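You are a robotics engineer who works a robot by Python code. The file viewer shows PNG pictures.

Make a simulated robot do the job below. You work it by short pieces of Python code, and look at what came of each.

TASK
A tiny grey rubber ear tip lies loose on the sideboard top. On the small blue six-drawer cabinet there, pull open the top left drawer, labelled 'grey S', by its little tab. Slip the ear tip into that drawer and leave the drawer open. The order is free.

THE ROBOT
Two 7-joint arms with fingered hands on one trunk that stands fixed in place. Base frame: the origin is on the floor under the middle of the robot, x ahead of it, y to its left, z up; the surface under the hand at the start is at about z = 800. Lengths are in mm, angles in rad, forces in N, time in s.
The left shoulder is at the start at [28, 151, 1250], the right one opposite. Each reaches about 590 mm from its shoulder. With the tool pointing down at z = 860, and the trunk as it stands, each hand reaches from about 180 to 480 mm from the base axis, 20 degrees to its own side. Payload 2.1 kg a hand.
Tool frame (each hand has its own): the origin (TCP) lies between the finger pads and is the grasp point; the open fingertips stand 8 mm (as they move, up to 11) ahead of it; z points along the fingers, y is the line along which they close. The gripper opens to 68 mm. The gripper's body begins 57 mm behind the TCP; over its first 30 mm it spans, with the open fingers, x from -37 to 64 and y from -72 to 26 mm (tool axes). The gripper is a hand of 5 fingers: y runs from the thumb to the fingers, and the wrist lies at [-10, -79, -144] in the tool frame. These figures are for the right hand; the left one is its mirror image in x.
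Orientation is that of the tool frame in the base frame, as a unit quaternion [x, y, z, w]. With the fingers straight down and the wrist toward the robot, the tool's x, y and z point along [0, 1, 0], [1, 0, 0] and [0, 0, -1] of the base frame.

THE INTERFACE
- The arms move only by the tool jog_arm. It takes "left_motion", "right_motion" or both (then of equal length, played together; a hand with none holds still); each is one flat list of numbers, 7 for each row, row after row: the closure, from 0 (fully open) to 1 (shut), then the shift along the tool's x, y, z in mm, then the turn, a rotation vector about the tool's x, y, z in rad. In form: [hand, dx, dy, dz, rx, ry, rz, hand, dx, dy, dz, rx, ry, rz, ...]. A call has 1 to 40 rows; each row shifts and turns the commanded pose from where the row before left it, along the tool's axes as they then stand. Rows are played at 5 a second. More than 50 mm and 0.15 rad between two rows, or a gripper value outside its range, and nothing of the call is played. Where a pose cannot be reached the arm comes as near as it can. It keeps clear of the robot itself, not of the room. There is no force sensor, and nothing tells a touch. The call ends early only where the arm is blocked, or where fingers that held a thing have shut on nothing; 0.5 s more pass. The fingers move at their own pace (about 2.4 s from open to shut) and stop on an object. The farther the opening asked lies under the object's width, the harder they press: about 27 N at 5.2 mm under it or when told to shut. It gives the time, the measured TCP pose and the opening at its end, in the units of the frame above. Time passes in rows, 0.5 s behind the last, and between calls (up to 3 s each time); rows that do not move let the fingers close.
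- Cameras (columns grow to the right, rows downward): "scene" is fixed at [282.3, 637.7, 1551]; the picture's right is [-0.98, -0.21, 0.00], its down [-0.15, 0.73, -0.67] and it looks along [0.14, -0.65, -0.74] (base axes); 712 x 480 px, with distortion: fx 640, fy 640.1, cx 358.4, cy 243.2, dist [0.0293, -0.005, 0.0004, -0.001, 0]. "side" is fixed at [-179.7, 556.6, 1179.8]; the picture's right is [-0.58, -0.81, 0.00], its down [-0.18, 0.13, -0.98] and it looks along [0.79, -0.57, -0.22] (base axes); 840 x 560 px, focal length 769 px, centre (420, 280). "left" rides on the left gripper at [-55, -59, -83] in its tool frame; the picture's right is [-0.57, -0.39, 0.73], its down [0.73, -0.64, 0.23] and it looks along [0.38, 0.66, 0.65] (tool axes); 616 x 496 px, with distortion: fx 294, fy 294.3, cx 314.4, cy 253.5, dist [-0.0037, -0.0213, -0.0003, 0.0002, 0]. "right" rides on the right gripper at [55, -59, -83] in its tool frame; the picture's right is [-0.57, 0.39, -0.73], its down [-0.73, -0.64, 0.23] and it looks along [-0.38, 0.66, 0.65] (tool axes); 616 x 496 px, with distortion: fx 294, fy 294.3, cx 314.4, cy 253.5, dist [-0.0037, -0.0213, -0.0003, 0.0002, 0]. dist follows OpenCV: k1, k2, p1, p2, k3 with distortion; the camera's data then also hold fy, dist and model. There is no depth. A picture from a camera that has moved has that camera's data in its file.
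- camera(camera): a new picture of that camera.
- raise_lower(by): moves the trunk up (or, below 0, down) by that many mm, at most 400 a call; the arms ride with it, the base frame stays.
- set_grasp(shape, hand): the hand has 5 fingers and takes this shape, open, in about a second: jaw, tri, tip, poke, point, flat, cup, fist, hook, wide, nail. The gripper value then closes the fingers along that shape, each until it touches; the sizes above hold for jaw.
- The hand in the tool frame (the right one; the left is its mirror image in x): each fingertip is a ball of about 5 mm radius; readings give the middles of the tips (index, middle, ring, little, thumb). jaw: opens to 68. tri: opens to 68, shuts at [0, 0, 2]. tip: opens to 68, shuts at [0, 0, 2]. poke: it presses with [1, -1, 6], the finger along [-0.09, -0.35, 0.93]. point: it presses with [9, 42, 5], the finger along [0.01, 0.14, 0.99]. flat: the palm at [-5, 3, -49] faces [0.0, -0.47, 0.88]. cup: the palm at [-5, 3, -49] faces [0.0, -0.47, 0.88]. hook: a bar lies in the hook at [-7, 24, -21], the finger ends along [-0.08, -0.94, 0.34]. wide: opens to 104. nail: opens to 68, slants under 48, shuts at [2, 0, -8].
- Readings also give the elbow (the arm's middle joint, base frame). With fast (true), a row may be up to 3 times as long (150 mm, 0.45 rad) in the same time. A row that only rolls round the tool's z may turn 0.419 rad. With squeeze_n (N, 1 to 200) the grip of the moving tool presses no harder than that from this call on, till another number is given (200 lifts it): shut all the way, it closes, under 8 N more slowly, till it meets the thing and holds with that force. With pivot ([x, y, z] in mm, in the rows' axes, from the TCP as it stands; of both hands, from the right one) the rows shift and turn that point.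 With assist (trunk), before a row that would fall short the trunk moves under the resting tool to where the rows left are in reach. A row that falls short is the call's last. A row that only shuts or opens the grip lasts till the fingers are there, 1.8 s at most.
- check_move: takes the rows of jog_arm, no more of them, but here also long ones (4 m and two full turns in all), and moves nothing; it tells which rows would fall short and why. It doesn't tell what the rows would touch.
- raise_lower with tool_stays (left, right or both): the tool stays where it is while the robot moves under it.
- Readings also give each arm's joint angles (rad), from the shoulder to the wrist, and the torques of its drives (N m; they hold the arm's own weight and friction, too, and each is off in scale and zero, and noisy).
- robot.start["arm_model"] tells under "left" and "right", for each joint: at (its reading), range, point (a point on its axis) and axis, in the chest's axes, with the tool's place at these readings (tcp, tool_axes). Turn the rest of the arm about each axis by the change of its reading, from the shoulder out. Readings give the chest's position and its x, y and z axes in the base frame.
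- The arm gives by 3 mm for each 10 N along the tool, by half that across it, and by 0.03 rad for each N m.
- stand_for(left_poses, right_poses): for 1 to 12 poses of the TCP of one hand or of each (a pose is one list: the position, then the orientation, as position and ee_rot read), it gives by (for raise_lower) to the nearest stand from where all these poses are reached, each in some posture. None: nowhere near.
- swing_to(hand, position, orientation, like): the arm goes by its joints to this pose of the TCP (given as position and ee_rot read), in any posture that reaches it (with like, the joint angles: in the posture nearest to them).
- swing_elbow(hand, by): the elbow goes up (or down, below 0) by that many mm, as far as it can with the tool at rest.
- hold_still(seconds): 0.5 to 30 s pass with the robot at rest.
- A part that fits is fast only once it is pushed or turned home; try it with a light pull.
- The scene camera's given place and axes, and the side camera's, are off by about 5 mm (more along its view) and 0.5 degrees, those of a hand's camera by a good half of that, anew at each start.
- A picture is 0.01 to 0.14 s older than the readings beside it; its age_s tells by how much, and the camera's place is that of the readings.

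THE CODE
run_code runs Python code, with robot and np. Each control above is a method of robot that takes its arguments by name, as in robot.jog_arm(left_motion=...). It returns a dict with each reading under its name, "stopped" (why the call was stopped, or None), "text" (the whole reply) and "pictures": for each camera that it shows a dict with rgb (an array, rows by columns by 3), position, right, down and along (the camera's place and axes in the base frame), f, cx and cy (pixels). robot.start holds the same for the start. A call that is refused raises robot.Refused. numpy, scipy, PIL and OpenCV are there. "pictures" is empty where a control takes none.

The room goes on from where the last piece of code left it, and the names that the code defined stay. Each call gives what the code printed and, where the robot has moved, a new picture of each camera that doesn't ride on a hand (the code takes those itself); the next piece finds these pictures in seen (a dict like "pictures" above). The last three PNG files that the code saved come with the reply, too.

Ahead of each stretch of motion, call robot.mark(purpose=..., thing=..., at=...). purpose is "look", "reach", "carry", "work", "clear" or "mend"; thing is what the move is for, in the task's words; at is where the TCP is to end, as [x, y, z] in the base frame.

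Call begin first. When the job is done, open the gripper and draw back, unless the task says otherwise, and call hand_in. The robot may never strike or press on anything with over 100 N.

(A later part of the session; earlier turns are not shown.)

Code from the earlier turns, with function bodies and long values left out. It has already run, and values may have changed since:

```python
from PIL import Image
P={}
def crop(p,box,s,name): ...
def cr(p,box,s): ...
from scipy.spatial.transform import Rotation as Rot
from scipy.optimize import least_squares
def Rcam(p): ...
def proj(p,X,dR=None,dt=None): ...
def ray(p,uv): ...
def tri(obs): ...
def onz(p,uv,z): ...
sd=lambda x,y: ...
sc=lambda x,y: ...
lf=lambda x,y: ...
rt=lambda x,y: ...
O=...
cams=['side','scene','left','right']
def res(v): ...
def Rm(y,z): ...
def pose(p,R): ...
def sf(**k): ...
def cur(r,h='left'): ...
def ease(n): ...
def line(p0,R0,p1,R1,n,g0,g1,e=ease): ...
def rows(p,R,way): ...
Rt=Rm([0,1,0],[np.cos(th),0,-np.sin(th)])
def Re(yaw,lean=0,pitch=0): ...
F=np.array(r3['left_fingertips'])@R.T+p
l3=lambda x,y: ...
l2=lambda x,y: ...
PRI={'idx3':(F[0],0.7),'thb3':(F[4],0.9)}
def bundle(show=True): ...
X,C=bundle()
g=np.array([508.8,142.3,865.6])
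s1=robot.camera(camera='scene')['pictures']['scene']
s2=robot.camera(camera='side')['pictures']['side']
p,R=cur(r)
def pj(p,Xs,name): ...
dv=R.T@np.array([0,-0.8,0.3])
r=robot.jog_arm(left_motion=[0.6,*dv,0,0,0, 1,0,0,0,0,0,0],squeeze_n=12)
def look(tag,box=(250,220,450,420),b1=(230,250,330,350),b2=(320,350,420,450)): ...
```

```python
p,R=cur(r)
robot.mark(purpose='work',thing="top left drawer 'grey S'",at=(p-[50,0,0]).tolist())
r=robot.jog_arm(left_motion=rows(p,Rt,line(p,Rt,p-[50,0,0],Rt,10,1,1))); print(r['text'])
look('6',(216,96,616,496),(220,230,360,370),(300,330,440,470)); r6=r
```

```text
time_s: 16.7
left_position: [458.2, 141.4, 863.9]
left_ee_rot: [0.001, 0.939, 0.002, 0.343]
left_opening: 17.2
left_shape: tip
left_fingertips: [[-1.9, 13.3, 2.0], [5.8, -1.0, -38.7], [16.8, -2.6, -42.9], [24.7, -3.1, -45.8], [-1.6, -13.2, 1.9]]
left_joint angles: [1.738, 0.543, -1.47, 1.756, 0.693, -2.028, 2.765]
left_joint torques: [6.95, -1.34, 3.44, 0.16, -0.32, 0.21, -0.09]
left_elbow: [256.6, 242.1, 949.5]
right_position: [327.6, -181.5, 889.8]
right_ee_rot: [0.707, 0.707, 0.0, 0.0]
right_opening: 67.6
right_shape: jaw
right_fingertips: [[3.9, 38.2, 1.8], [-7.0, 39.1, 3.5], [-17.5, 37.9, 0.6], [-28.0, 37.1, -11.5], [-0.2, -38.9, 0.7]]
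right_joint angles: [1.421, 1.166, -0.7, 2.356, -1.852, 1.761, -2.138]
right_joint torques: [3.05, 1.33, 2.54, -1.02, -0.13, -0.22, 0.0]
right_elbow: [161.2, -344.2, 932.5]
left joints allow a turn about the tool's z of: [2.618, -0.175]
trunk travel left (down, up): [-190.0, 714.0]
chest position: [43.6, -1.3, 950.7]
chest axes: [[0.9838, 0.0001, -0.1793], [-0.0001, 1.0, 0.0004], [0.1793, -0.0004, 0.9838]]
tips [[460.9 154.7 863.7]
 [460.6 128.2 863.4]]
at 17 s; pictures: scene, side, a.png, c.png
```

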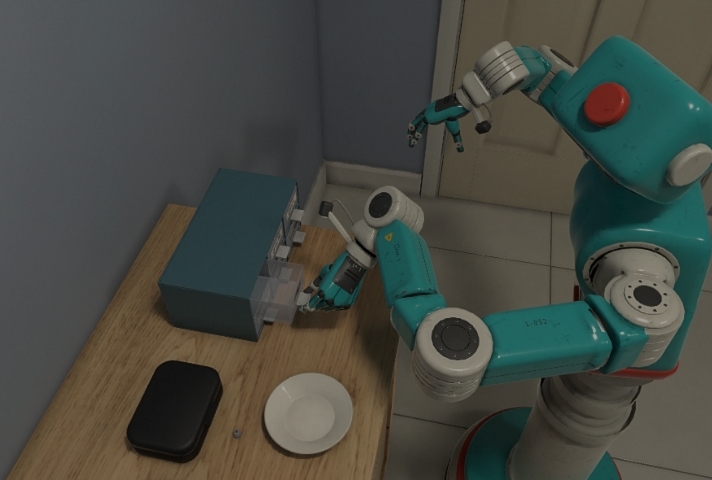

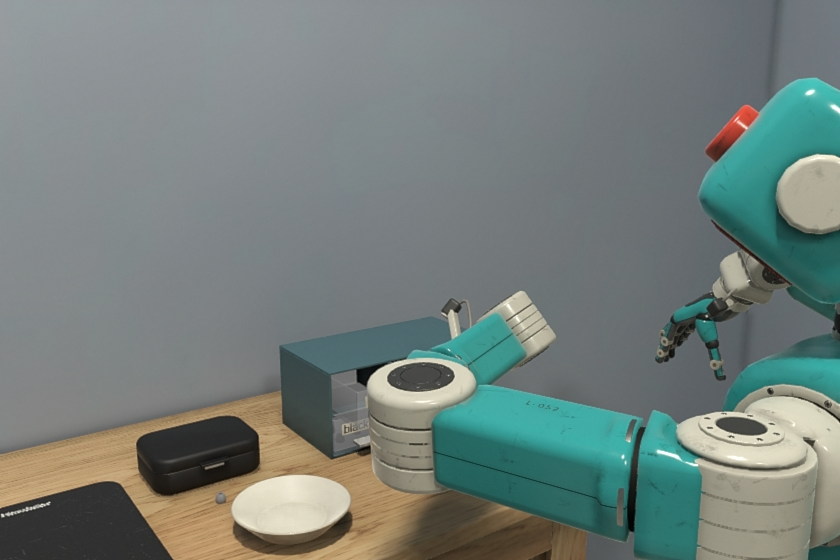

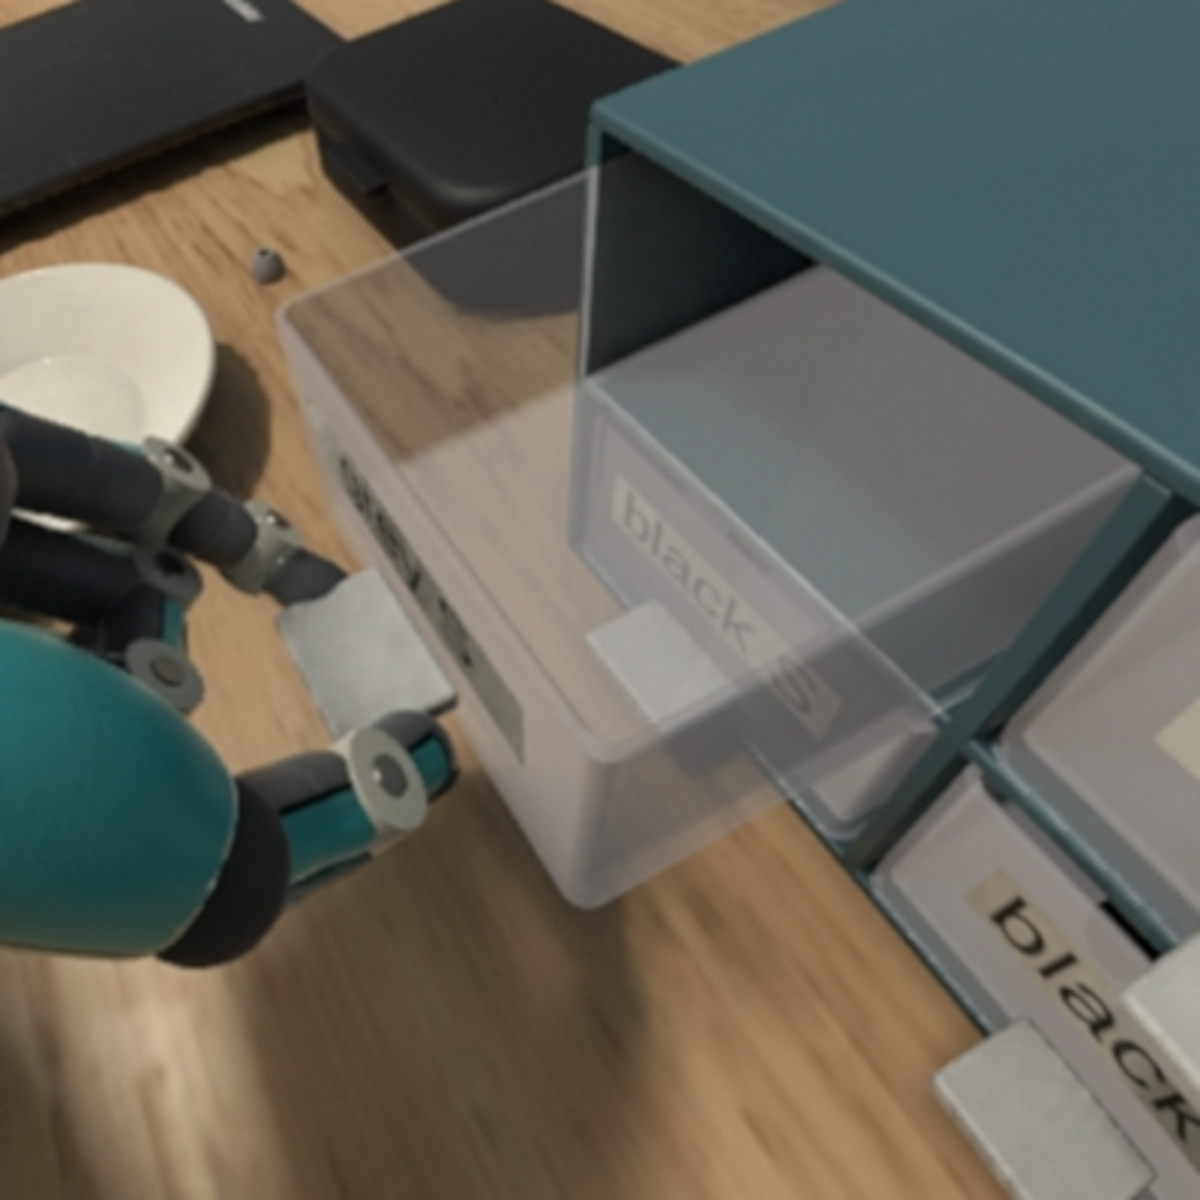

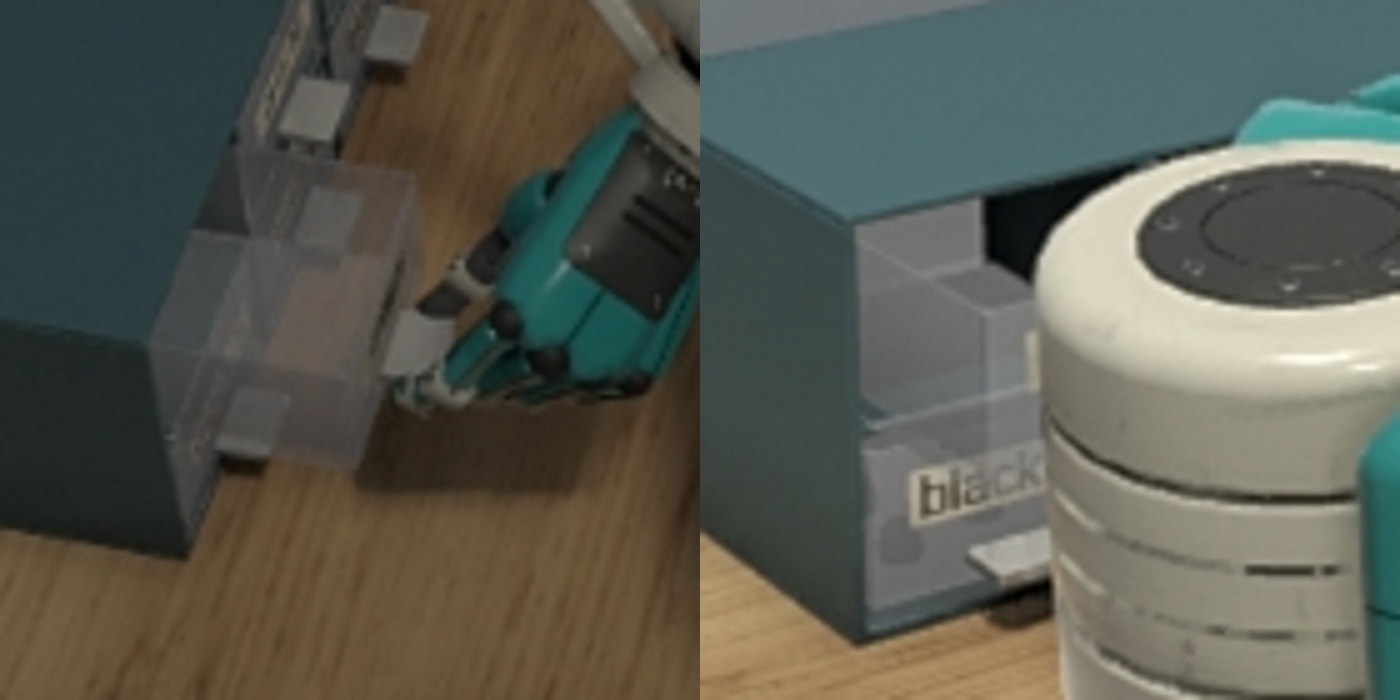

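```python
AM=robot.start['arm_model']['left']; q0=np.array(AM['at']); AX=np.array(AM['axis']); PT=np.array(AM['point']); RG=np.array(AM['range'])
def fk(q,rr):
    Rc=np.eye(3);t=np.zeros(3);el=None
    for i in range(7):
        if i==3: el=Rc@PT[3]+t
        Ri=Rot.from_rotvec(AX[i]/np.linalg.norm(AX[i])*(q[i]-q0[i])).as_matrix()
        t=t+Rc@(PT[i]-Ri@PT[i]); Rc=Rc@Ri
    Rch=np.array(rr['chest axes']).T; pc=np.array(rr['chest position'])
    return Rch@(Rc@np.array(AM['tcp'])+t)+pc, Rch@Rc@np.array(AM['tool_axes']).T, Rch@el+pc
q=np.array(r['left_joint angles']); print(fk(q,r))
def ik(pp,RR,q,ez):
    def f(x):
        a,b,e=fk(x,r); return np.r_[a-pp,200*Rot.from_matrix(b.T@RR).as_rotvec(),0.1*(e[2]-ez)]
    return least_squares(f,q).x
for yaw,lean in [(90,40),(90,30),(90,50),(85,40),(80,40)]:
    for ez in (920,950,980):
        print(yaw,lean,ez,ik(np.array([440,142,865]),Re(yaw,lean),q,ez).round(2))
p,R=cur(r)
print(robot.check_move(left_motion=rows(p,Rt,line(p,Rt,p-[20,0,0],Rt,5,1,1)))['text'])
```

```text
(array([453.39418317, 139.10178422, 865.74801108]), array([[-0.76206897, -0.00020333,  0.64750058],
       [ 0.00420054,  0.99993994,  0.00511118],
       [-0.64749871,  0.00658363, -0.76201064]]), array([258.79494715, 238.39852194, 949.33076407]))
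90 40 920 [ 1.56  0.55 -1.25  1.85  0.53 -2.16  2.65]
90 40 950 [ 1.74  0.58 -1.47  1.84  0.73 -2.06  2.81]
90 40 980 [ 1.92  0.58 -1.7   1.84  0.89 -1.94  2.93]
90 30 920 [ 1.56  0.48 -1.15  1.71  0.58 -2.22  2.48]
90 30 950 [ 1.73  0.53 -1.39  1.71  0.81 -2.11  2.64]
90 30 980 [ 1.91  0.54 -1.63  1.71  0.99 -1.98  2.75]
90 50 920 [ 1.57  0.6  -1.35  1.95  0.44 -2.11  2.81]
90 50 950 [ 1.75  0.62 -1.57  1.95  0.62 -2.03  2.97]
90 50 980 [ 1.94  0.6  -1.79  1.95  0.77 -1.92  3.11]
85 40 920 [ 1.56  0.6  -1.24  1.9   0.54 -2.1   2.6 ]
85 40 950 [ 1.74  0.63 -1.47  1.9   0.71 -2.    2.75]
85 40 980 [ 1.93  0.63 -1.7   1.9   0.86 -1.88  2.87]
80 40 920 [ 1.55  0.65 -1.24  1.95  0.55 -2.03  2.55]
80 40 950 [ 1.74  0.68 -1.47  1.95  0.7  -1.93  2.69]
80 40 980 [ 1.94  0.68 -1.71  1.95  0.84 -1.82  2.81]
every row is in reach
left fingertips at the last pose, as now bent (base frame): [[441.0, 155.0, 863.0], [410.0, 141.0, 890.0], [399.0, 139.0, 886.0], [391.0, 139.0, 884.0], [441.0, 129.0, 863.0]]
at 17 s; pictures: scene, side
```

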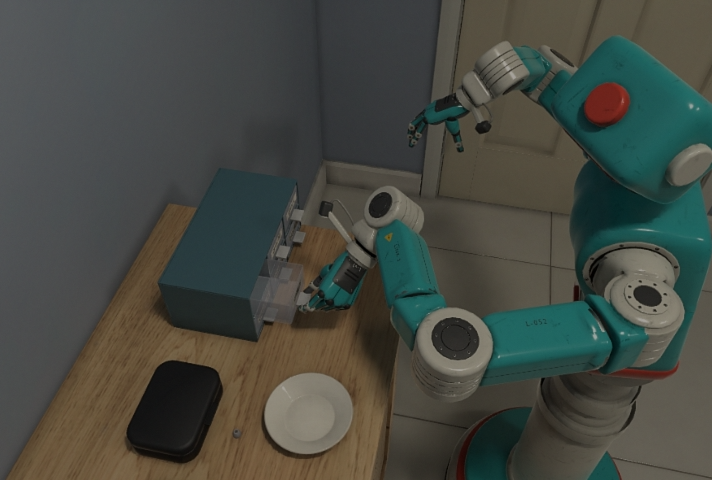

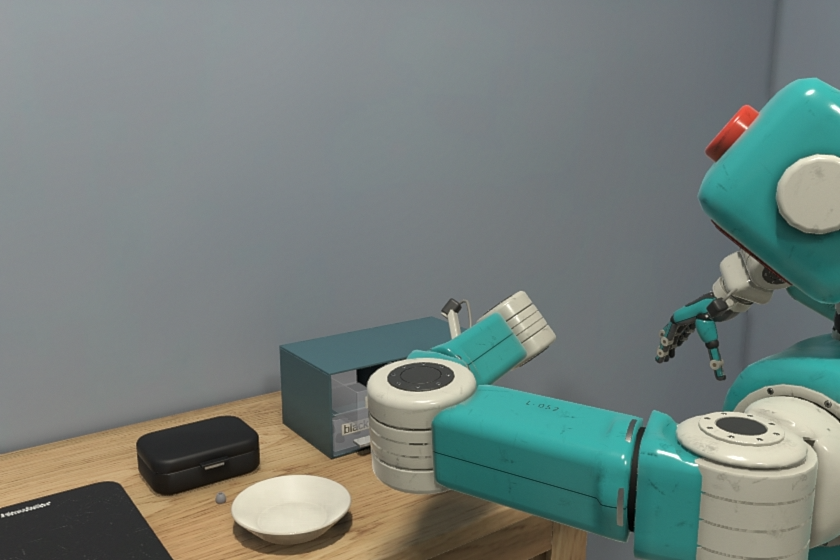

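```python
p,R=cur(r)
robot.mark(purpose='work',thing="top left drawer 'grey S'",at=(p-[19,0,0]).tolist())
Rc=Re(87,40)
r=robot.jog_arm(left_motion=rows(p,Rt,line(p,Rt,p+[-19,0.4,0.6],Rc,5,1,1))); print(r['text'])
look('7',(216,96,616,496),(220,230,360,370),(300,330,440,470)); r7=r
```

```text
time_s: 18.0
left_position: [440.7, 141.7, 864.0]
left_ee_rot: [0.025, 0.939, -0.007, 0.343]
left_opening: 17.2
left_shape: tip
left_fingertips: [[-1.9, 13.3, 2.0], [5.8, -1.0, -38.7], [16.8, -2.6, -42.9], [24.7, -3.1, -45.8], [-2.4, -12.9, 2.4]]
left_joint angles: [1.796, 0.609, -1.529, 1.906, 0.768, -2.025, 2.827]
left_joint torques: [6.62, -0.99, 3.72, 0.1, -0.55, 0.02, 0.0]
left_elbow: [254.4, 252.4, 959.6]
right_position: [327.7, -181.5, 889.8]
right_ee_rot: [0.707, 0.707, -0.001, 0.0]
right_opening: 67.6
right_shape: jaw
right_fingertips: [[3.9, 38.2, 1.8], [-7.0, 39.1, 3.5], [-17.5, 37.9, 0.6], [-28.0, 37.1, -11.5], [-0.2, -38.9, 0.7]]
right_joint angles: [1.426, 1.164, -0.698, 2.354, -1.848, 1.765, -2.138]
right_joint torques: [3.31, 1.17, 2.71, -0.92, -0.14, -0.25, 0.0]
right_elbow: [161.2, -344.2, 932.5]
left joints allow a turn about the tool's z of: [2.443, -0.175]
trunk travel left (down, up): [-190.0, 714.0]
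chest position: [43.6, -0.3, 950.1]
chest axes: [[0.9836, 0.0, -0.1803], [0.0, 1.0, 0.0003], [0.1803, -0.0003, 0.9836]]
tips [[444.1 154.8 863.7]
 [443.4 128.6 863.7]]
at 18 s; pictures: scene, side, a.png, c.png
```

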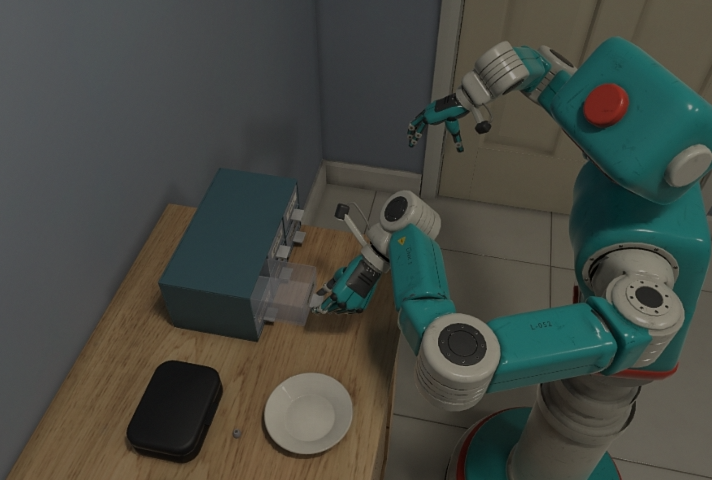

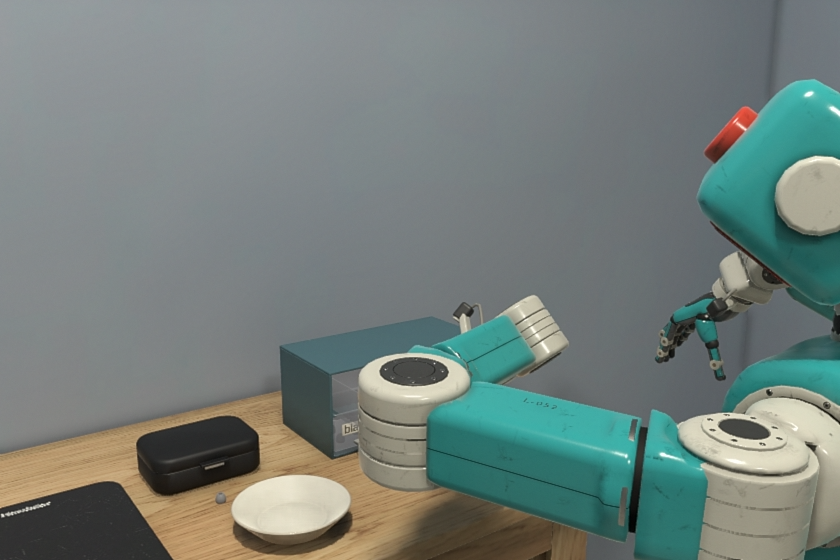

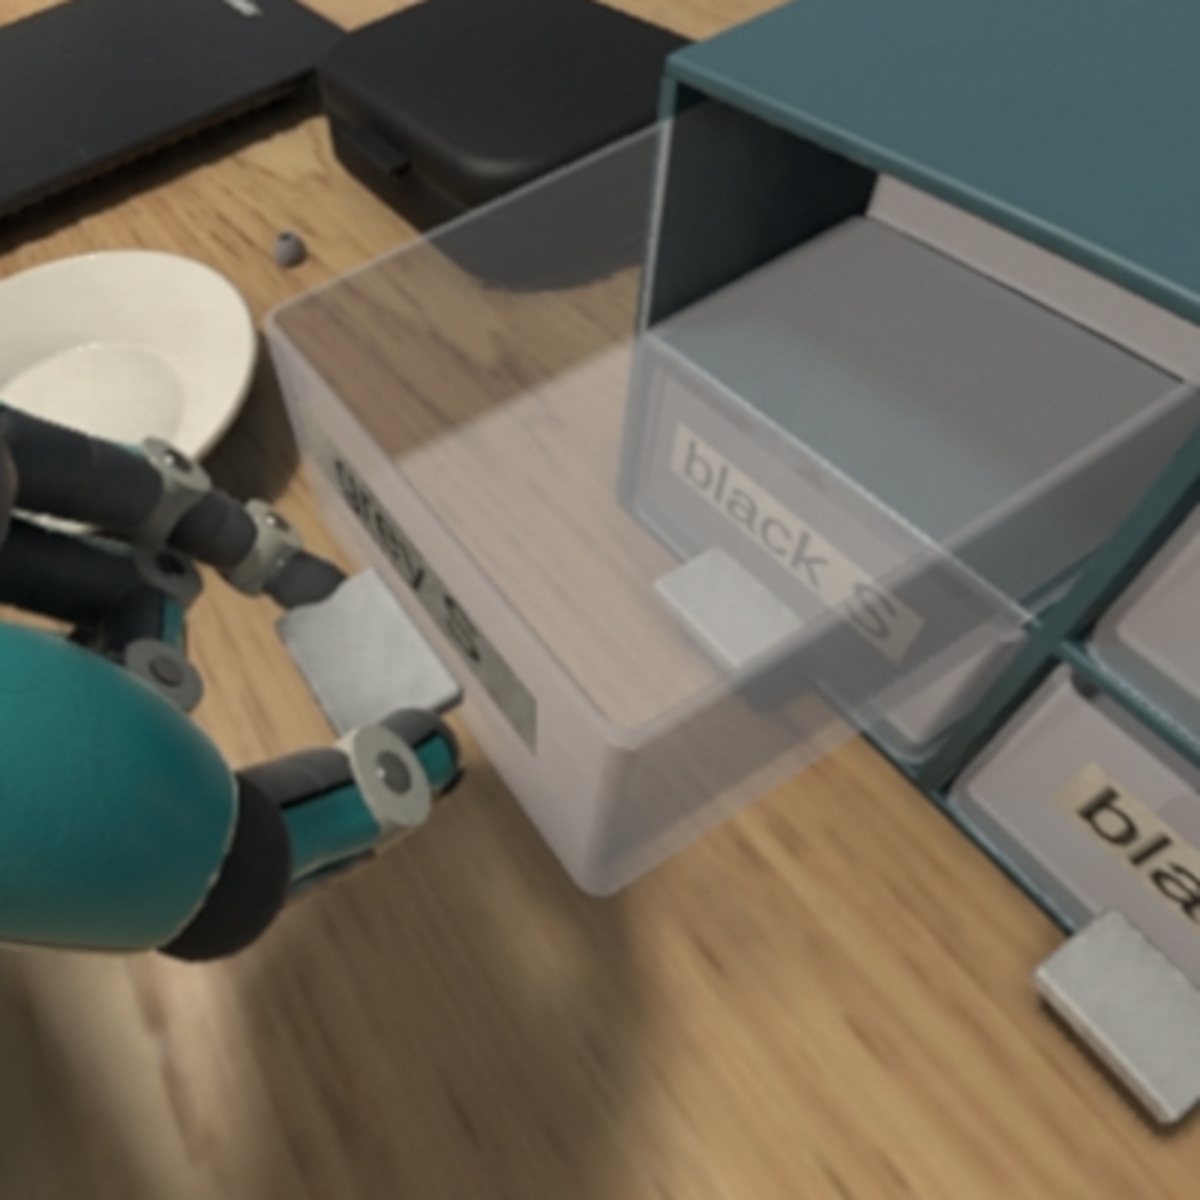

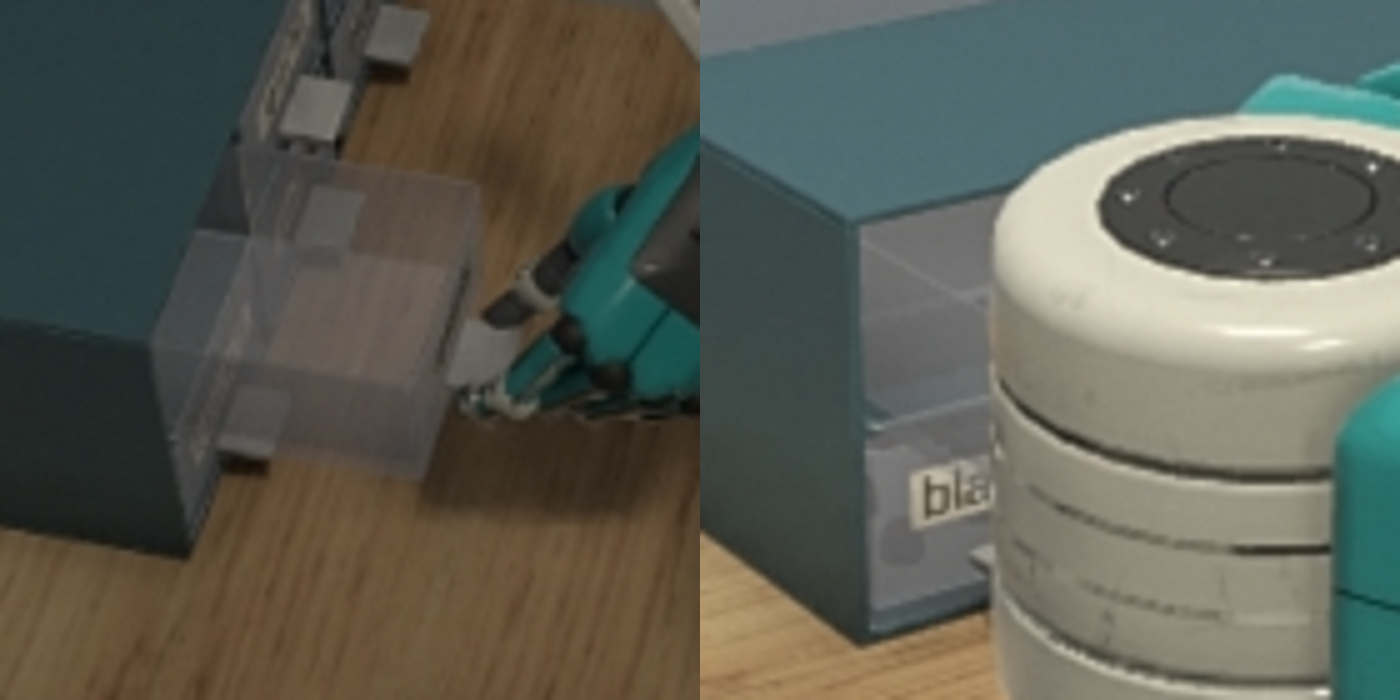

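```python
l7=lambda x,y:np.array([216+x/3,96+y/3])
def corr(p,name):
    e=C[cams.index(name)]; Rr_=Rcam(p); q=dict(p); q['position']=np.array(p['position'])+Rr_.T@e[3:]
    M=Rot.from_rotvec(e[:3]).as_matrix()@Rr_; q['right'],q['down'],q['along']=M; return q
def Q(n): return corr(P[n],[c for c in cams if n.startswith(c)][0])
print('latch',tri([(Q('left7'),l7(393,170)),(Q('left2'),l2(228,442)),(Q('side'),(226,463))]),tri([(Q('left7'),l7(350,132)),(Q('left2'),l2(197,390)),(Q('side'),(205,468))]))
print('ear',tri([(Q('left7'),l7(289,250)),(Q('left6'),l7(267,266))]+[(Q(c),uv) for c,uv in O['ear'].items()]))
s7=lambda x,y:np.array([220+x/5,230+y/5])
print('drawer top FL',tri([(Q('left7'),l7(263,315)),(Q('scene7'),s7(418,385))]),'FR',tri([(Q('left7'),l7(622,756)),(Q('scene7'),s7(482,183))]))
from scipy.interpolate import CubicSpline
def spl(pts,n,e=ease):
    pts=np.array(pts,float); s=np.r_[0,np.cumsum(np.linalg.norm(np.diff(pts[:,:3],axis=0),axis=1))]
    return CubicSpline(s/s[-1],pts,bc_type='natural')(e(n))
HS=lambda w:[((0,w,3),6),((0,w+5,-10),7),((-3,w+10,-22),8),((0,-w,2),7),((0,-w-6,-10),9),((0,-25,-45),13),((8,5,-22),8),((20,8,-25),8),((30,10,-30),8),((30,20,-35),8),((-55,-59,-83),20),((10,-79,-144),50)]
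BX={'drawer':([451,106,852],[520,177,894]),'tab':([436,131,862],[452,153,866]),'cab':([520,-48,800],[643,181,901]),'case':([535,255,800],[625,365,840]),'table':([320,-50,700],[750,1000,800])}
def clear(way):
    out={}
    for i,(q,S,g) in enumerate(way):
        for c,rad in HS(5+34*(1-g)):
            x=q+S@np.array(c,float)
            ds={k:np.linalg.norm(x-np.clip(x,a,b))-rad for k,(a,b) in BX.items()}
            ds['saucer']=np.hypot(max(0,np.linalg.norm(x[:2]-[420,278])-56),max(0,x[2]-822))-rad
            for k,v in ds.items():
                if k not in out or v<out[k][0]: out[k]=(round(float(v),1),i,c)
    return out
p,R=cur(r); ear=np.array([502.8,314.3,803.5])
W=spl([[*p,87,40,.47],[427,144,884,81,38,.47],[424,175,905,72,30,.5],[452,250,900,58,12,.6],[493,306,862,51,2,.66],[502,314,840,50,0,.66]],18)
way=[(w[:3],Re(w[3],w[4]),w[5]) for w in W]; print(W.round(2)); print(clear(way), clear(way[4:]))
print(clear([(np.array([502.8,314.3,809]),Re(50),.66)]))
print(robot.check_move(left_motion=rows(p,Rc,way+[(np.array([502.8,314.3,808]),Re(50),.66)]))['text'])
```

```text
latch (array([532.44365376, 296.48500328, 825.98777273]), [[-0.5, 1.8], [0.1, -0.2], [-0.4, -1.2]]) (array([531.13377563, 320.68955785, 828.80189206]), [[-0.9, 1.9], [0.3, 0.9], [-2.2, -2.0]])
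ear (array([502.50615165, 314.72695704, 803.74357643]), [[0.2, 0.7], [0.5, -0.4], [-0.1, 0.1], [0.0, 0.2], [-0.1, -0.1], [-0.2, -1.0], [-0.3, 0.5]])
drawer top FL (array([450.7691252 , 174.64895768, 895.2601053 ]), [[-1.4, 1.0], [-0.5, -0.2]]) FR (array([451.42242296, 106.51162976, 894.88482875]), [[-0.7, 0.4], [-0.1, -0.0]])
[[439.27 141.59 865.88  86.46  39.88   0.47]
 [435.3  141.41 871.19  84.92  39.5    0.47]
 [429.74 142.25 879.26  82.51  38.71   0.47]
 [424.85 147.39 888.87  79.34  36.96   0.47]
 [422.92 159.58 898.3   75.59  33.79   0.48]
 [424.28 176.98 905.62  71.57  29.51   0.5 ]
 [428.18 195.71 909.13  67.61  24.83   0.52]
 [434.45 214.59 908.69  63.93  20.12   0.55]
 [442.81 233.22 905.09  60.64  15.66   0.58]
 [452.77 251.3  899.56  57.81  11.74   0.6 ]
 [463.54 268.32 893.14  55.47   8.53   0.62]
 [474.   283.18 885.53  53.63   5.99   0.64]
 [483.18 294.97 876.55  52.26   4.02   0.65]
 [490.46 303.35 866.54  51.31   2.53   0.66]
 [495.66 308.57 856.39  50.69   1.43   0.66]
 [499.15 311.64 847.75  50.31   0.65   0.66]
 [501.26 313.4  842.02  50.08   0.17   0.66]
 [502.   314.   840.    50.     0.     0.66]]
{'drawer': (2.4, 0, (0, np.float64(23.030924330605202), 3)), 'tab': (5.5, 0, (0, np.float64(-23.030924330605202), 2)), 'cab': (38.5, 17, (-55, -59, -83)), 'case': (14.6, 17, (0, np.float64(21.559999999999995), -10)), 'table': (31.0, 17, (0, np.float64(16.559999999999995), 3)), 'saucer': (17.9, 17, (0, np.float64(-16.559999999999995), 2))} {'drawer': (15.3, 0, (0, np.float64(22.542807119514773), 3)), 'tab': (28.3, 0, (0, np.float64(-22.542807119514773), 2)), 'cab': (38.5, 13, (-55, -59, -83)), 'case': (14.6, 13, (0, np.float64(21.559999999999995), -10)), 'table': (31.0, 13, (0, np.float64(16.559999999999995), 3)), 'saucer': (17.9, 13, (0, np.float64(-16.559999999999995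), 2))}
{'drawer': (36.8, 0, (-55, -59, -83)), 'tab': (81.1, 0, (-55, -59, -83)), 'cab': (34.3, 0, (-55, -59, -83)), 'case': (4.8, 0, (-3, 26.56, -22)), 'table': (0.0, 0, (0, 16.56, 3)), 'saucer': (5.9, 0, (0, -22.56, -10))}
every row is in reach
left fingertips at the last pose, as now bent (base frame): [[512.0, 324.0, 807.0], [497.0, 317.0, 848.0], [487.0, 323.0, 852.0], [482.0, 327.0, 855.0], [496.0, 303.0, 807.0]]
at 18 s; pictures: scene, side
```

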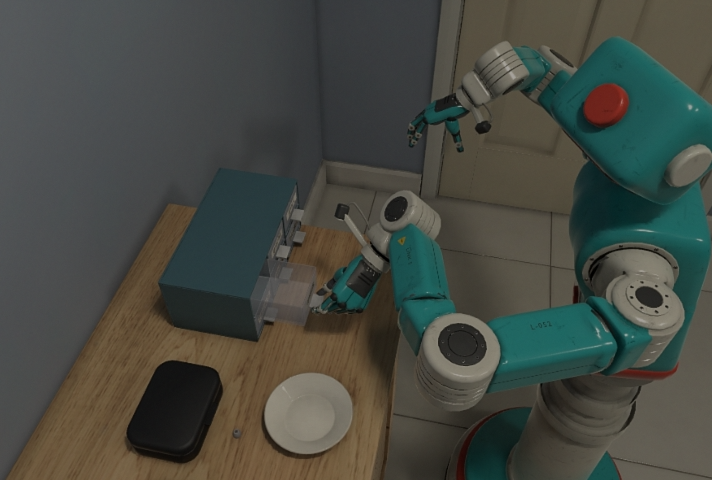

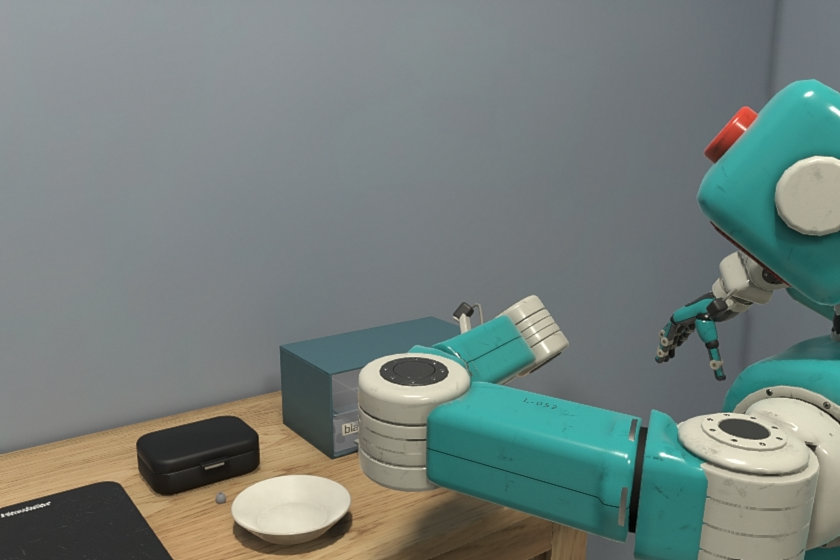

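```python
W=spl([[*p,87,40,.47],[427,144,884,81,38,.47],[424,175,905,73,30,.5],[452,250,900,64,12,.6],[493,306,860,60.5,2,.64],[502.5,314.5,832,60,0,.64]],17)
way=[(w[:3],Re(w[3],w[4]),w[5]) for w in W]
print(clear(way[4:]+[(np.array([502.8,314.3,809]),Re(60),.64)]))
t=robot.check_move(left_motion=rows(p,Rc,way+[(np.array([502.8,314.3,808]),Re(60),.64)]))['text']; print(t)
if t.startswith('every'):
    robot.mark(purpose='clear',thing="tab of the top left drawer 'grey S'",at=p.tolist())
    r=robot.jog_arm(left_motion=[.47,0,0,0,0,0,0]); print(r['left_opening'],r['left_position'],r['stopped'])
    if r['left_opening']>30:
        robot.mark(purpose='reach',thing='grey rubber ear tip',at=[502.5,314.5,832])
        r=robot.jog_arm(left_motion=rows(p,Rc,way)); Rc=Re(60); print(r['text'])
        look('8',(250,220,450,420),(190,370,290,470),(170,430,270,530)); r8=r
```

```text
{'drawer': (17.2, 0, (0, np.float64(22.34052571051767), 3)), 'tab': (31.1, 0, (0, np.float64(-22.34052571051767), 2)), 'cab': (34.7, 13, (-55, -59, -83)), 'case': (8.0, 13, (-3, 27.240000000000002, -22)), 'table': (0.0, 13, (0, 17.240000000000002, 3)), 'saucer': (8.0, 13, (0, -23.240000000000002, -10))}
every row is in reach
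left fingertips at the last pose, as now bent (base frame): [[510.0, 325.0, 807.0], [497.0, 317.0, 848.0], [486.0, 320.0, 852.0], [480.0, 324.0, 855.0], [498.0, 302.0, 807.0]]
36.0 [440.6, 141.3, 864.4] None
time_s: 23.6
left_position: [501.5, 315.0, 832.9]
left_ee_rot: [0.257, 0.967, 0.0, 0.005]
left_opening: 24.1
left_shape: tip
left_fingertips: [[-0.1, 17.0, 3.0], [5.8, -2.9, -31.9], [16.7, -5.0, -36.9], [23.6, -4.6, -41.1], [0.6, -16.7, 2.2]]
left_joint angles: [1.829, 0.665, -1.566, 0.857, 0.97, -1.433, 1.265]
left_joint torques: [7.37, -0.5, 2.51, 0.34, -0.3, 0.02, -0.02]
left_elbow: [245.4, 266.5, 961.9]
right_position: [327.6, -181.9, 889.7]
right_ee_rot: [0.707, 0.707, -0.001, 0.0]
right_opening: 67.6
right_shape: jaw
right_fingertips: [[3.9, 38.2, 1.8], [-7.0, 39.1, 3.5], [-17.5, 37.9, 0.6], [-28.0, 37.1, -11.5], [-0.2, -38.9, 0.7]]
right_joint angles: [1.428, 1.164, -0.696, 2.354, -1.847, 1.766, -2.138]
right_joint torques: [3.09, 1.49, 2.68, -0.95, -0.12, -0.21, 0.02]
right_elbow: [161.7, -342.9, 932.8]
left joints allow a turn about the tool's z of: [1.396, -0.175]
trunk travel left (down, up): [-190.0, 714.0]
chest position: [43.6, 0.0, 949.7]
chest axes: [[0.9836, 0.0, -0.1805], [0.0, 1.0, 0.0], [0.1805, 0.0, 0.9836]]
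tips [[510.1 329.7 829.9]
 [492.7 300.8 830.7]]
at 24 s; pictures: scene, side, a.png, c.png
```

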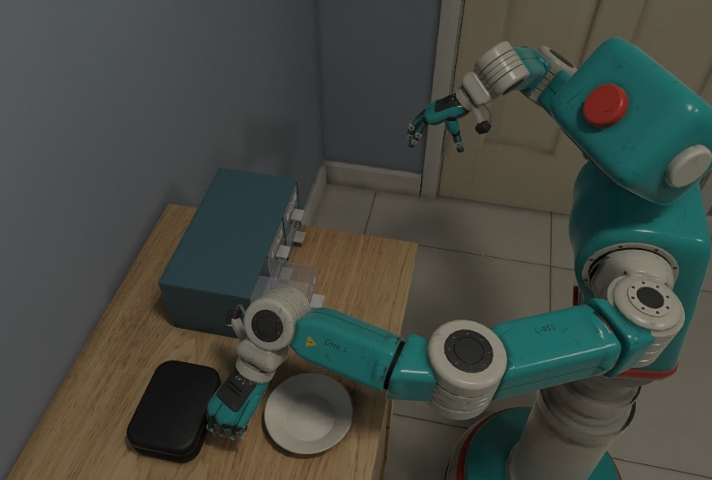

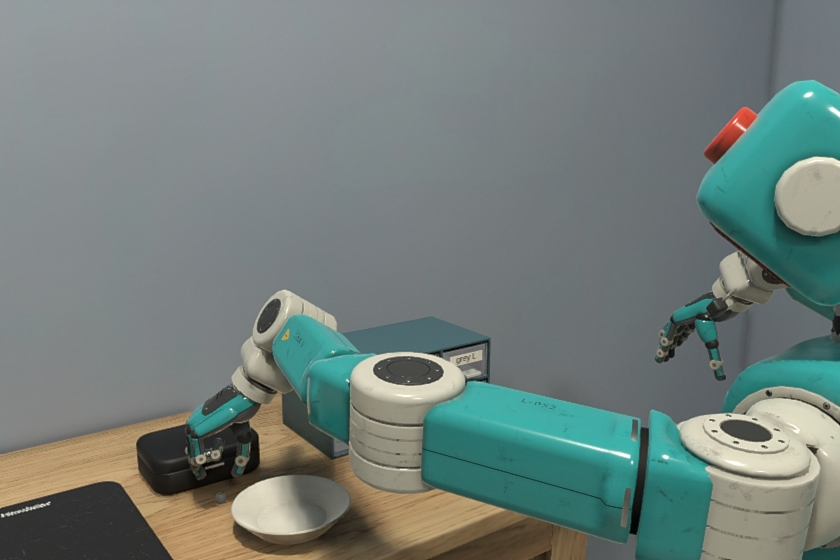

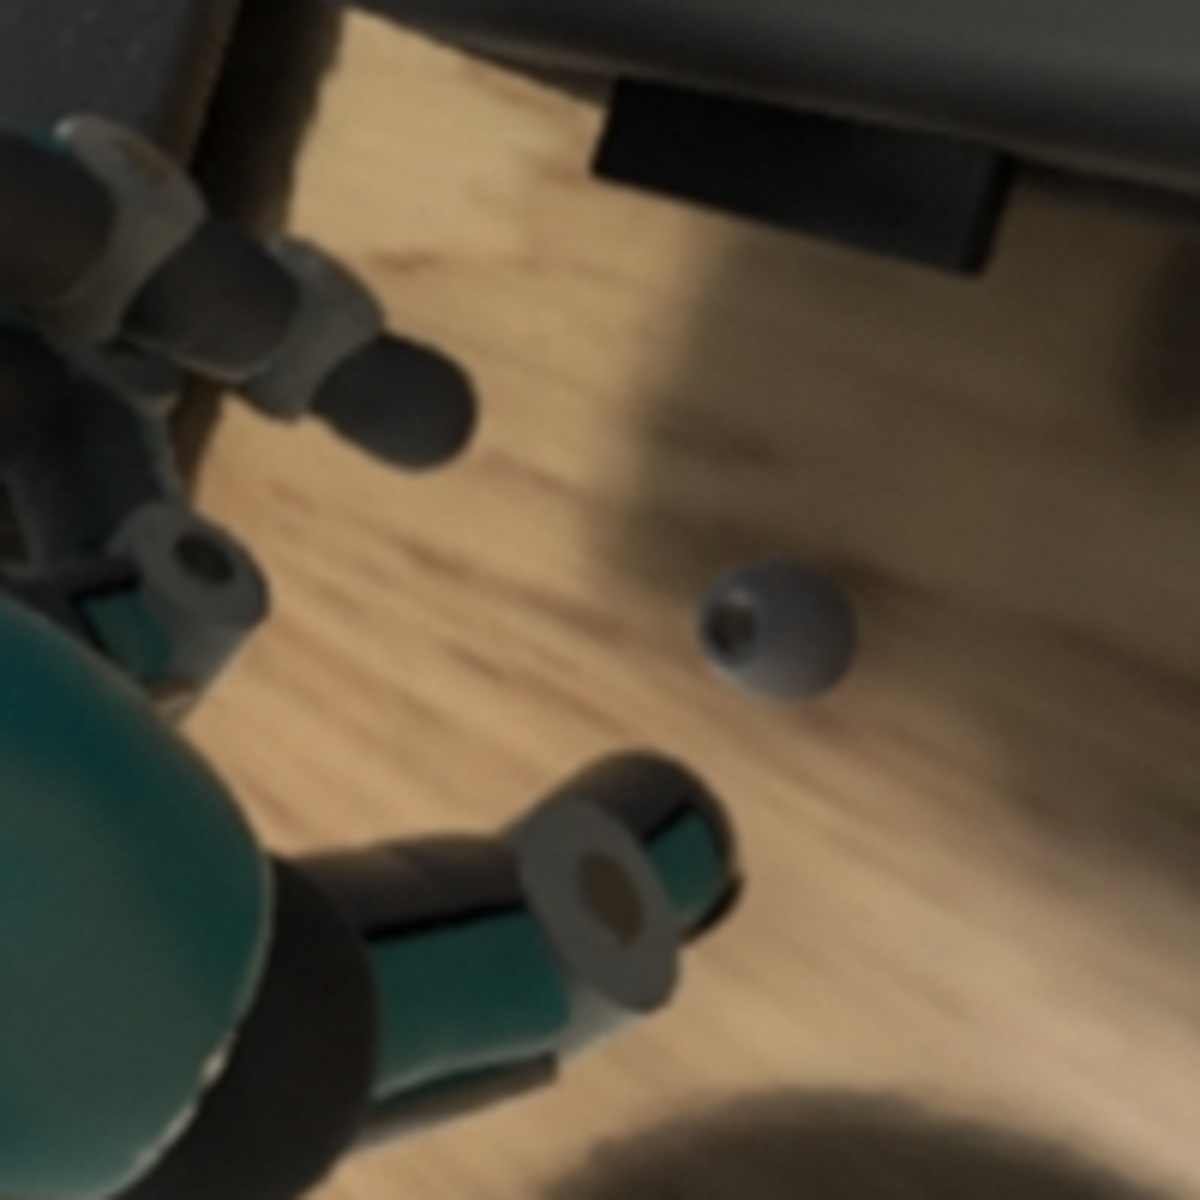

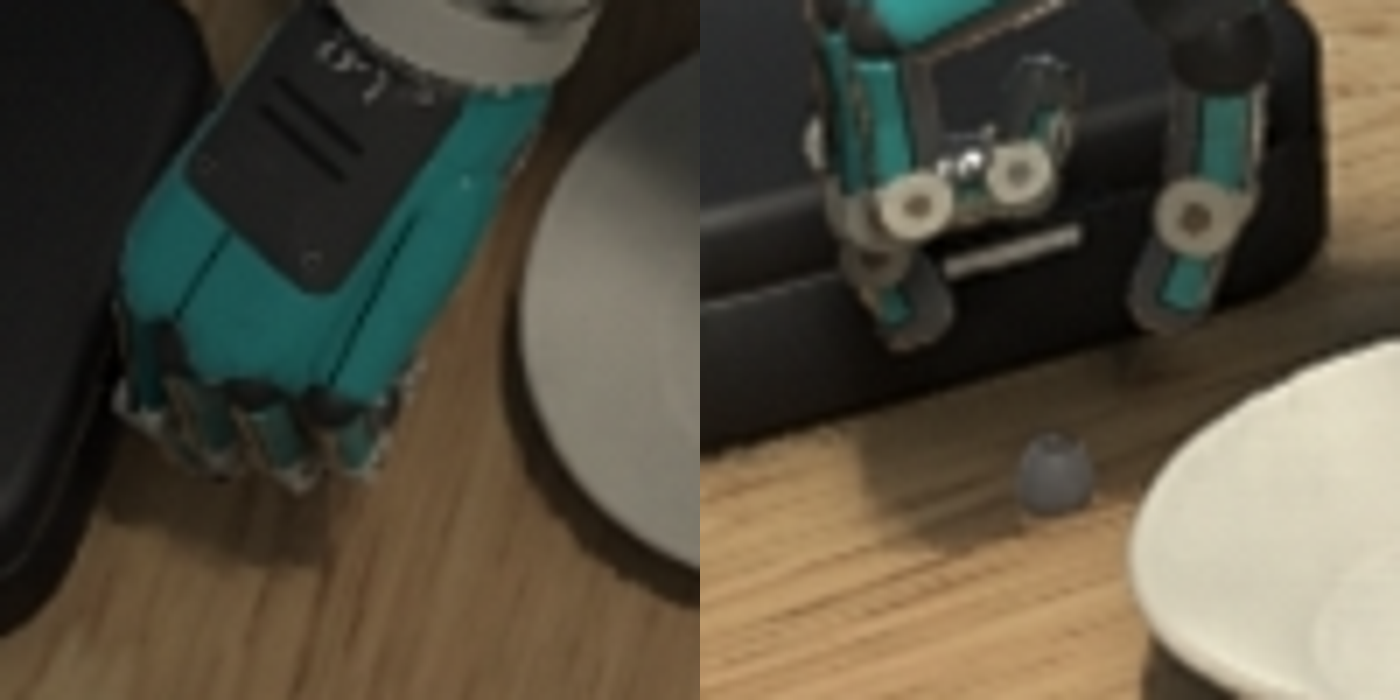

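```python
l8=lambda x,y:np.array([250+x/6,220+y/6]); s8=lambda x,y:np.array([170+(x-700)/7,430+y/7])
p,R=cur(r8); F8=np.array(r8['left_fingertips'])@R.T+p
O['ear'].update(left8=l8(779,631),left7=l7(289,250),left6=l7(267,266))
O['hole']=dict(left8=l8(728,627),side=np.array([200+246/12,478+186/12]),scene=np.array([217+231/12,413+221/12]),left3=l3(108,99),left7=l7(285,237))
O['idx8']=dict(left8=l8(414,405),side=s8(917,308)); O['thb8']=dict(left8=l8(643,838),side=s8(1166,296))
PRI.update(idx8=(F8[0],.7),thb8=(F8[4],.9))
for k,uv in dict(t1_bl=(535,405),t1_br=(699,660),t1_fl=(335,506),t1_fr=(472,778)).items(): O[k]['left4']=l8(*uv)
X,C=bundle()
print('ear in tool',R.T@(X['ear']-p),R.T@(X['hole']-p),'mid tips',R.T@((X['idx8']+X['thb8'])/2-p))
```

```text
46.302886830998915
[[-0.0001  0.0028 -0.0005 -1.3587  1.8459  2.7528]
 [-0.0014 -0.0008  0.0038  0.7953 -3.1483  3.8153]
 [ 0.0039  0.001   0.0001  0.6237 -2.9425  2.2367]
 [-0.0022 -0.0013 -0.0002  0.4505 -2.593  -1.8042]]
['left', 'left2', 'left3', 'left4', 'left6', 'left7', 'left8'] [[-0.0011 -0.0006  0.0007  0.0082 -0.13   -0.1689]
 [ 0.0025  0.0004  0.0003 -0.0433  0.3151 -0.2032]
 [-0.0011  0.0012 -0.001  -0.2019 -0.2564  0.163 ]
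 [-0.0002  0.0001 -0.     -0.1123 -0.1146  0.1084]
 [-0.0001 -0.0005 -0.0001  0.1198 -0.0246 -0.0018]
 [ 0.0009 -0.0001 -0.      0.034   0.2203  0.0529]
 [-0.0003 -0.0004  0.0001  0.2181 -0.1165  0.0772]]
TFL [520.  180.1 900.4] {'side': [0.1, -0.5], 'scene': [-0.4, -0.3], 'left': [0.3, 0.3], 'right': [-0.6, -0.3], 'left3': [0.5, 0.3], 'left2': [-0.7, -0.1]} 
TFR [521.1 -47.  900.3] {'side': [-0.0, -0.2], 'scene': [-0.2, 0.5], 'left': [0.5, -0.1], 'right': [0.2, -0.3]} 
TBL [642.2 180.6 900.5] {'side': [0.2, 0.0], 'scene': [-0.4, 0.1], 'left': [-0.5, -0.5], 'right': [-0.1, 0.2], 'left3': [0.3, 0.1], 'left2': [-1.0, -0.1]} 
TBR [643.  -46.3 901.3] {'side': [0.1, -0.2], 'scene': [-0.2, 0.2], 'right': [-0.1, 0.2]} 
BFL [520.8 180.2 800.6] {'side': [-0.3, -0.2], 'scene': [-0.1, 0.0], 'left': [0.4, 0.2], 'right': [0.1, 0.1]} 
BFR [521.6 -46.7 800.5] {'side': [-0.1, 0.0], 'left': [0.0, -0.1], 'right': [-0.1, 0.0]} 
BBL [642.4 180.8 802.1] {'side': [0.2, -0.1], 'scene': [-0.1, 0.2]} 
tab1 [511.7 142.  865.4] {'side': [-0.1, 0.3], 'scene': [0.3, -0.0], 'left': [0.0, -0.3], 'right': [0.2, -0.1], 'left3': [-0.1, -0.1]} 
tab2 [511.5  67.  865.7] {'side': [0.2, 0.1], 'scene': [0.5, 0.1], 'left': [-0.6, -0.2], 'right': [0.1, 0.1]} 
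tab3 [512.1  -8.1 865.4] {'side': [-0.2, 0.1], 'scene': [0.1, 0.0], 'left': [-0.2, -0.2], 'right': [-0.1, 0.2]} 
tab4 [511.8 141.9 816.4] {'side': [-0.1, 0.2], 'scene': [-0.0, -0.3], 'left': [-0.1, 0.2], 'right': [0.3, -0.4], 'left3': [-0.2, 0.2]} 
tab5 [511.7  66.9 816.6] {'side': [0.1, 0.1], 'scene': [-0.0, -0.3], 'left': [-0.0, 0.1], 'right': [-0.0, -0.1]} 
tab6 [512.5  -8.4 815.9] {'side': [-0.1, -0.0], 'scene': [0.1, -0.1], 'left': [-0.0, 0.2], 'right': [0.2, 0.1]} 
ear [502.3 314.3 803.4] {'side': [0.3, 0.0], 'scene': [0.1, -0.2], 'left': [0.1, 0.2], 'left3': [0.2, -0.1], 'left2': [-0.1, -0.3], 'left8': [-0.3, -0.1], 'left7': [0.1, 0.5], 'left6': [0.2, -0.0]} 
t1_bl [519.2 152.9 865.1] {'side': [-0.2, -0.2], 'scene': [-0.0, -0.9], 'left': [0.2, 0.7], 'right': [-0.2, 0.3], 'left3': [-0.5, 0.0], 'left2': [0.7, -0.4], 'left4': [0.3, 0.0]} 
t1_br [519.3 131.4 865.7] {'side': [0.1, 0.0], 'scene': [-0.3, 0.0], 'left': [-0.2, 0.5], 'right': [0.0, 0.6], 'left3': [-0.1, -0.1], 'left2': [1.2, 0.6], 'left4': [-0.3, -0.2]} 
t1_fl [504.  152.7 865. ] {'side': [-0.3, 0.3], 'scene': [0.2, -0.1], 'left': [-0.0, -0.8], 'right': [-0.1, -0.2], 'left3': [0.0, -0.0], 'left2': [-0.3, -0.1], 'left4': [0.0, 0.1]} 
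t1_fr [504.3 131.2 865.5] {'side': [-0.2, 0.4], 'scene': [0.2, 0.4], 'left': [0.2, -0.5], 'right': [0.4, -0.4], 'left3': [-0.2, -0.3], 'left2': [0.1, 0.9], 'left4': [-0.0, -0.0]} 
idx3 [476.2 165.4 899.3] {'left3': [0.2, -0.1], 'scene': [0.5, 0.1], 'side': [0.2, -0.4]} [-0.5  0.6 -0.6]
thb3 [476.2 115.7 900.8] {'left3': [-0.0, 0.0], 'scene': [-0.2, 0.2]} [-0.2 -0.5  0.3]
hole [502.2 314.5 808.9] {'left8': [0.4, -0.2], 'side': [0.1, -0.1], 'scene': [-0.0, 0.2], 'left3': [-0.8, -0.2], 'left7': [-0.0, -0.1]} 
idx8 [510.5 330.  830.7] {'left8': [0.2, 0.2], 'side': [-0.2, 0.1]} [0.5 0.3 0.8]
thb8 [493.  300.4 830.9] {'left8': [-0.1, -0.0], 'side': [0.1, 0.2]} [ 0.3 -0.4  0.2]
ear in tool [-0.76942846 -0.24048521 29.53885782] [-0.57935148 -0.16077233 24.00010985] mid tips [-0.12079397  0.31311432  2.11707212]
at 24 s; pictures: none, as the robot has not moved
```

```python
dv=np.array([-0.7,-0.4,24.3])
robot.mark(purpose='reach',thing='grey rubber ear tip',at=(p+R@dv).tolist())
r=robot.jog_arm(left_motion=rows(p,Rc,line(p,Rc,p+R@dv,Rc,6,.64,.64))); print(r['text'])
look('9',(250,220,450,420),(190,370,290,470),(170,430,270,530)); r9=r
```

```text
time_s: 25.0
left_position: [503.4, 314.1, 809.0]
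left_ee_rot: [0.257, 0.966, 0.0, 0.005]
left_opening: 24.1
left_shape: tip
left_fingertips: [[-0.1, 17.0, 3.0], [5.8, -2.9, -31.9], [16.7, -5.0, -36.9], [23.6, -4.6, -41.1], [0.6, -16.7, 2.2]]
left_joint angles: [1.766, 0.667, -1.566, 0.869, 0.951, -1.388, 1.309]
left_joint torques: [6.82, -0.04, 2.5, 0.35, -0.26, 0.06, -0.02]
left_elbow: [246.6, 268.1, 951.9]
right_position: [327.6, -181.8, 889.7]
right_ee_rot: [0.707, 0.707, -0.001, 0.0]
right_opening: 67.6
right_shape: jaw
right_fingertips: [[3.9, 38.2, 1.8], [-7.0, 39.1, 3.5], [-17.5, 37.9, 0.6], [-28.0, 37.1, -11.5], [-0.2, -38.9, 0.7]]
right_joint angles: [1.428, 1.164, -0.696, 2.354, -1.847, 1.766, -2.138]
right_joint torques: [3.06, 1.49, 2.58, -0.83, -0.12, -0.23, -0.01]
right_elbow: [161.7, -342.9, 932.8]
left joints allow a turn about the tool's z of: [1.396, -0.175]
trunk travel left (down, up): [-190.0, 714.0]
chest position: [43.7, 0.0, 949.7]
chest axes: [[0.9836, 0.0, -0.1806], [0.0, 1.0, 0.0], [0.1806, 0.0, 0.9836]]
tips [[512.  328.8 806. ]
 [494.6 299.9 806.8]]
at 25 s; pictures: scene, side, a.png, c.png
```

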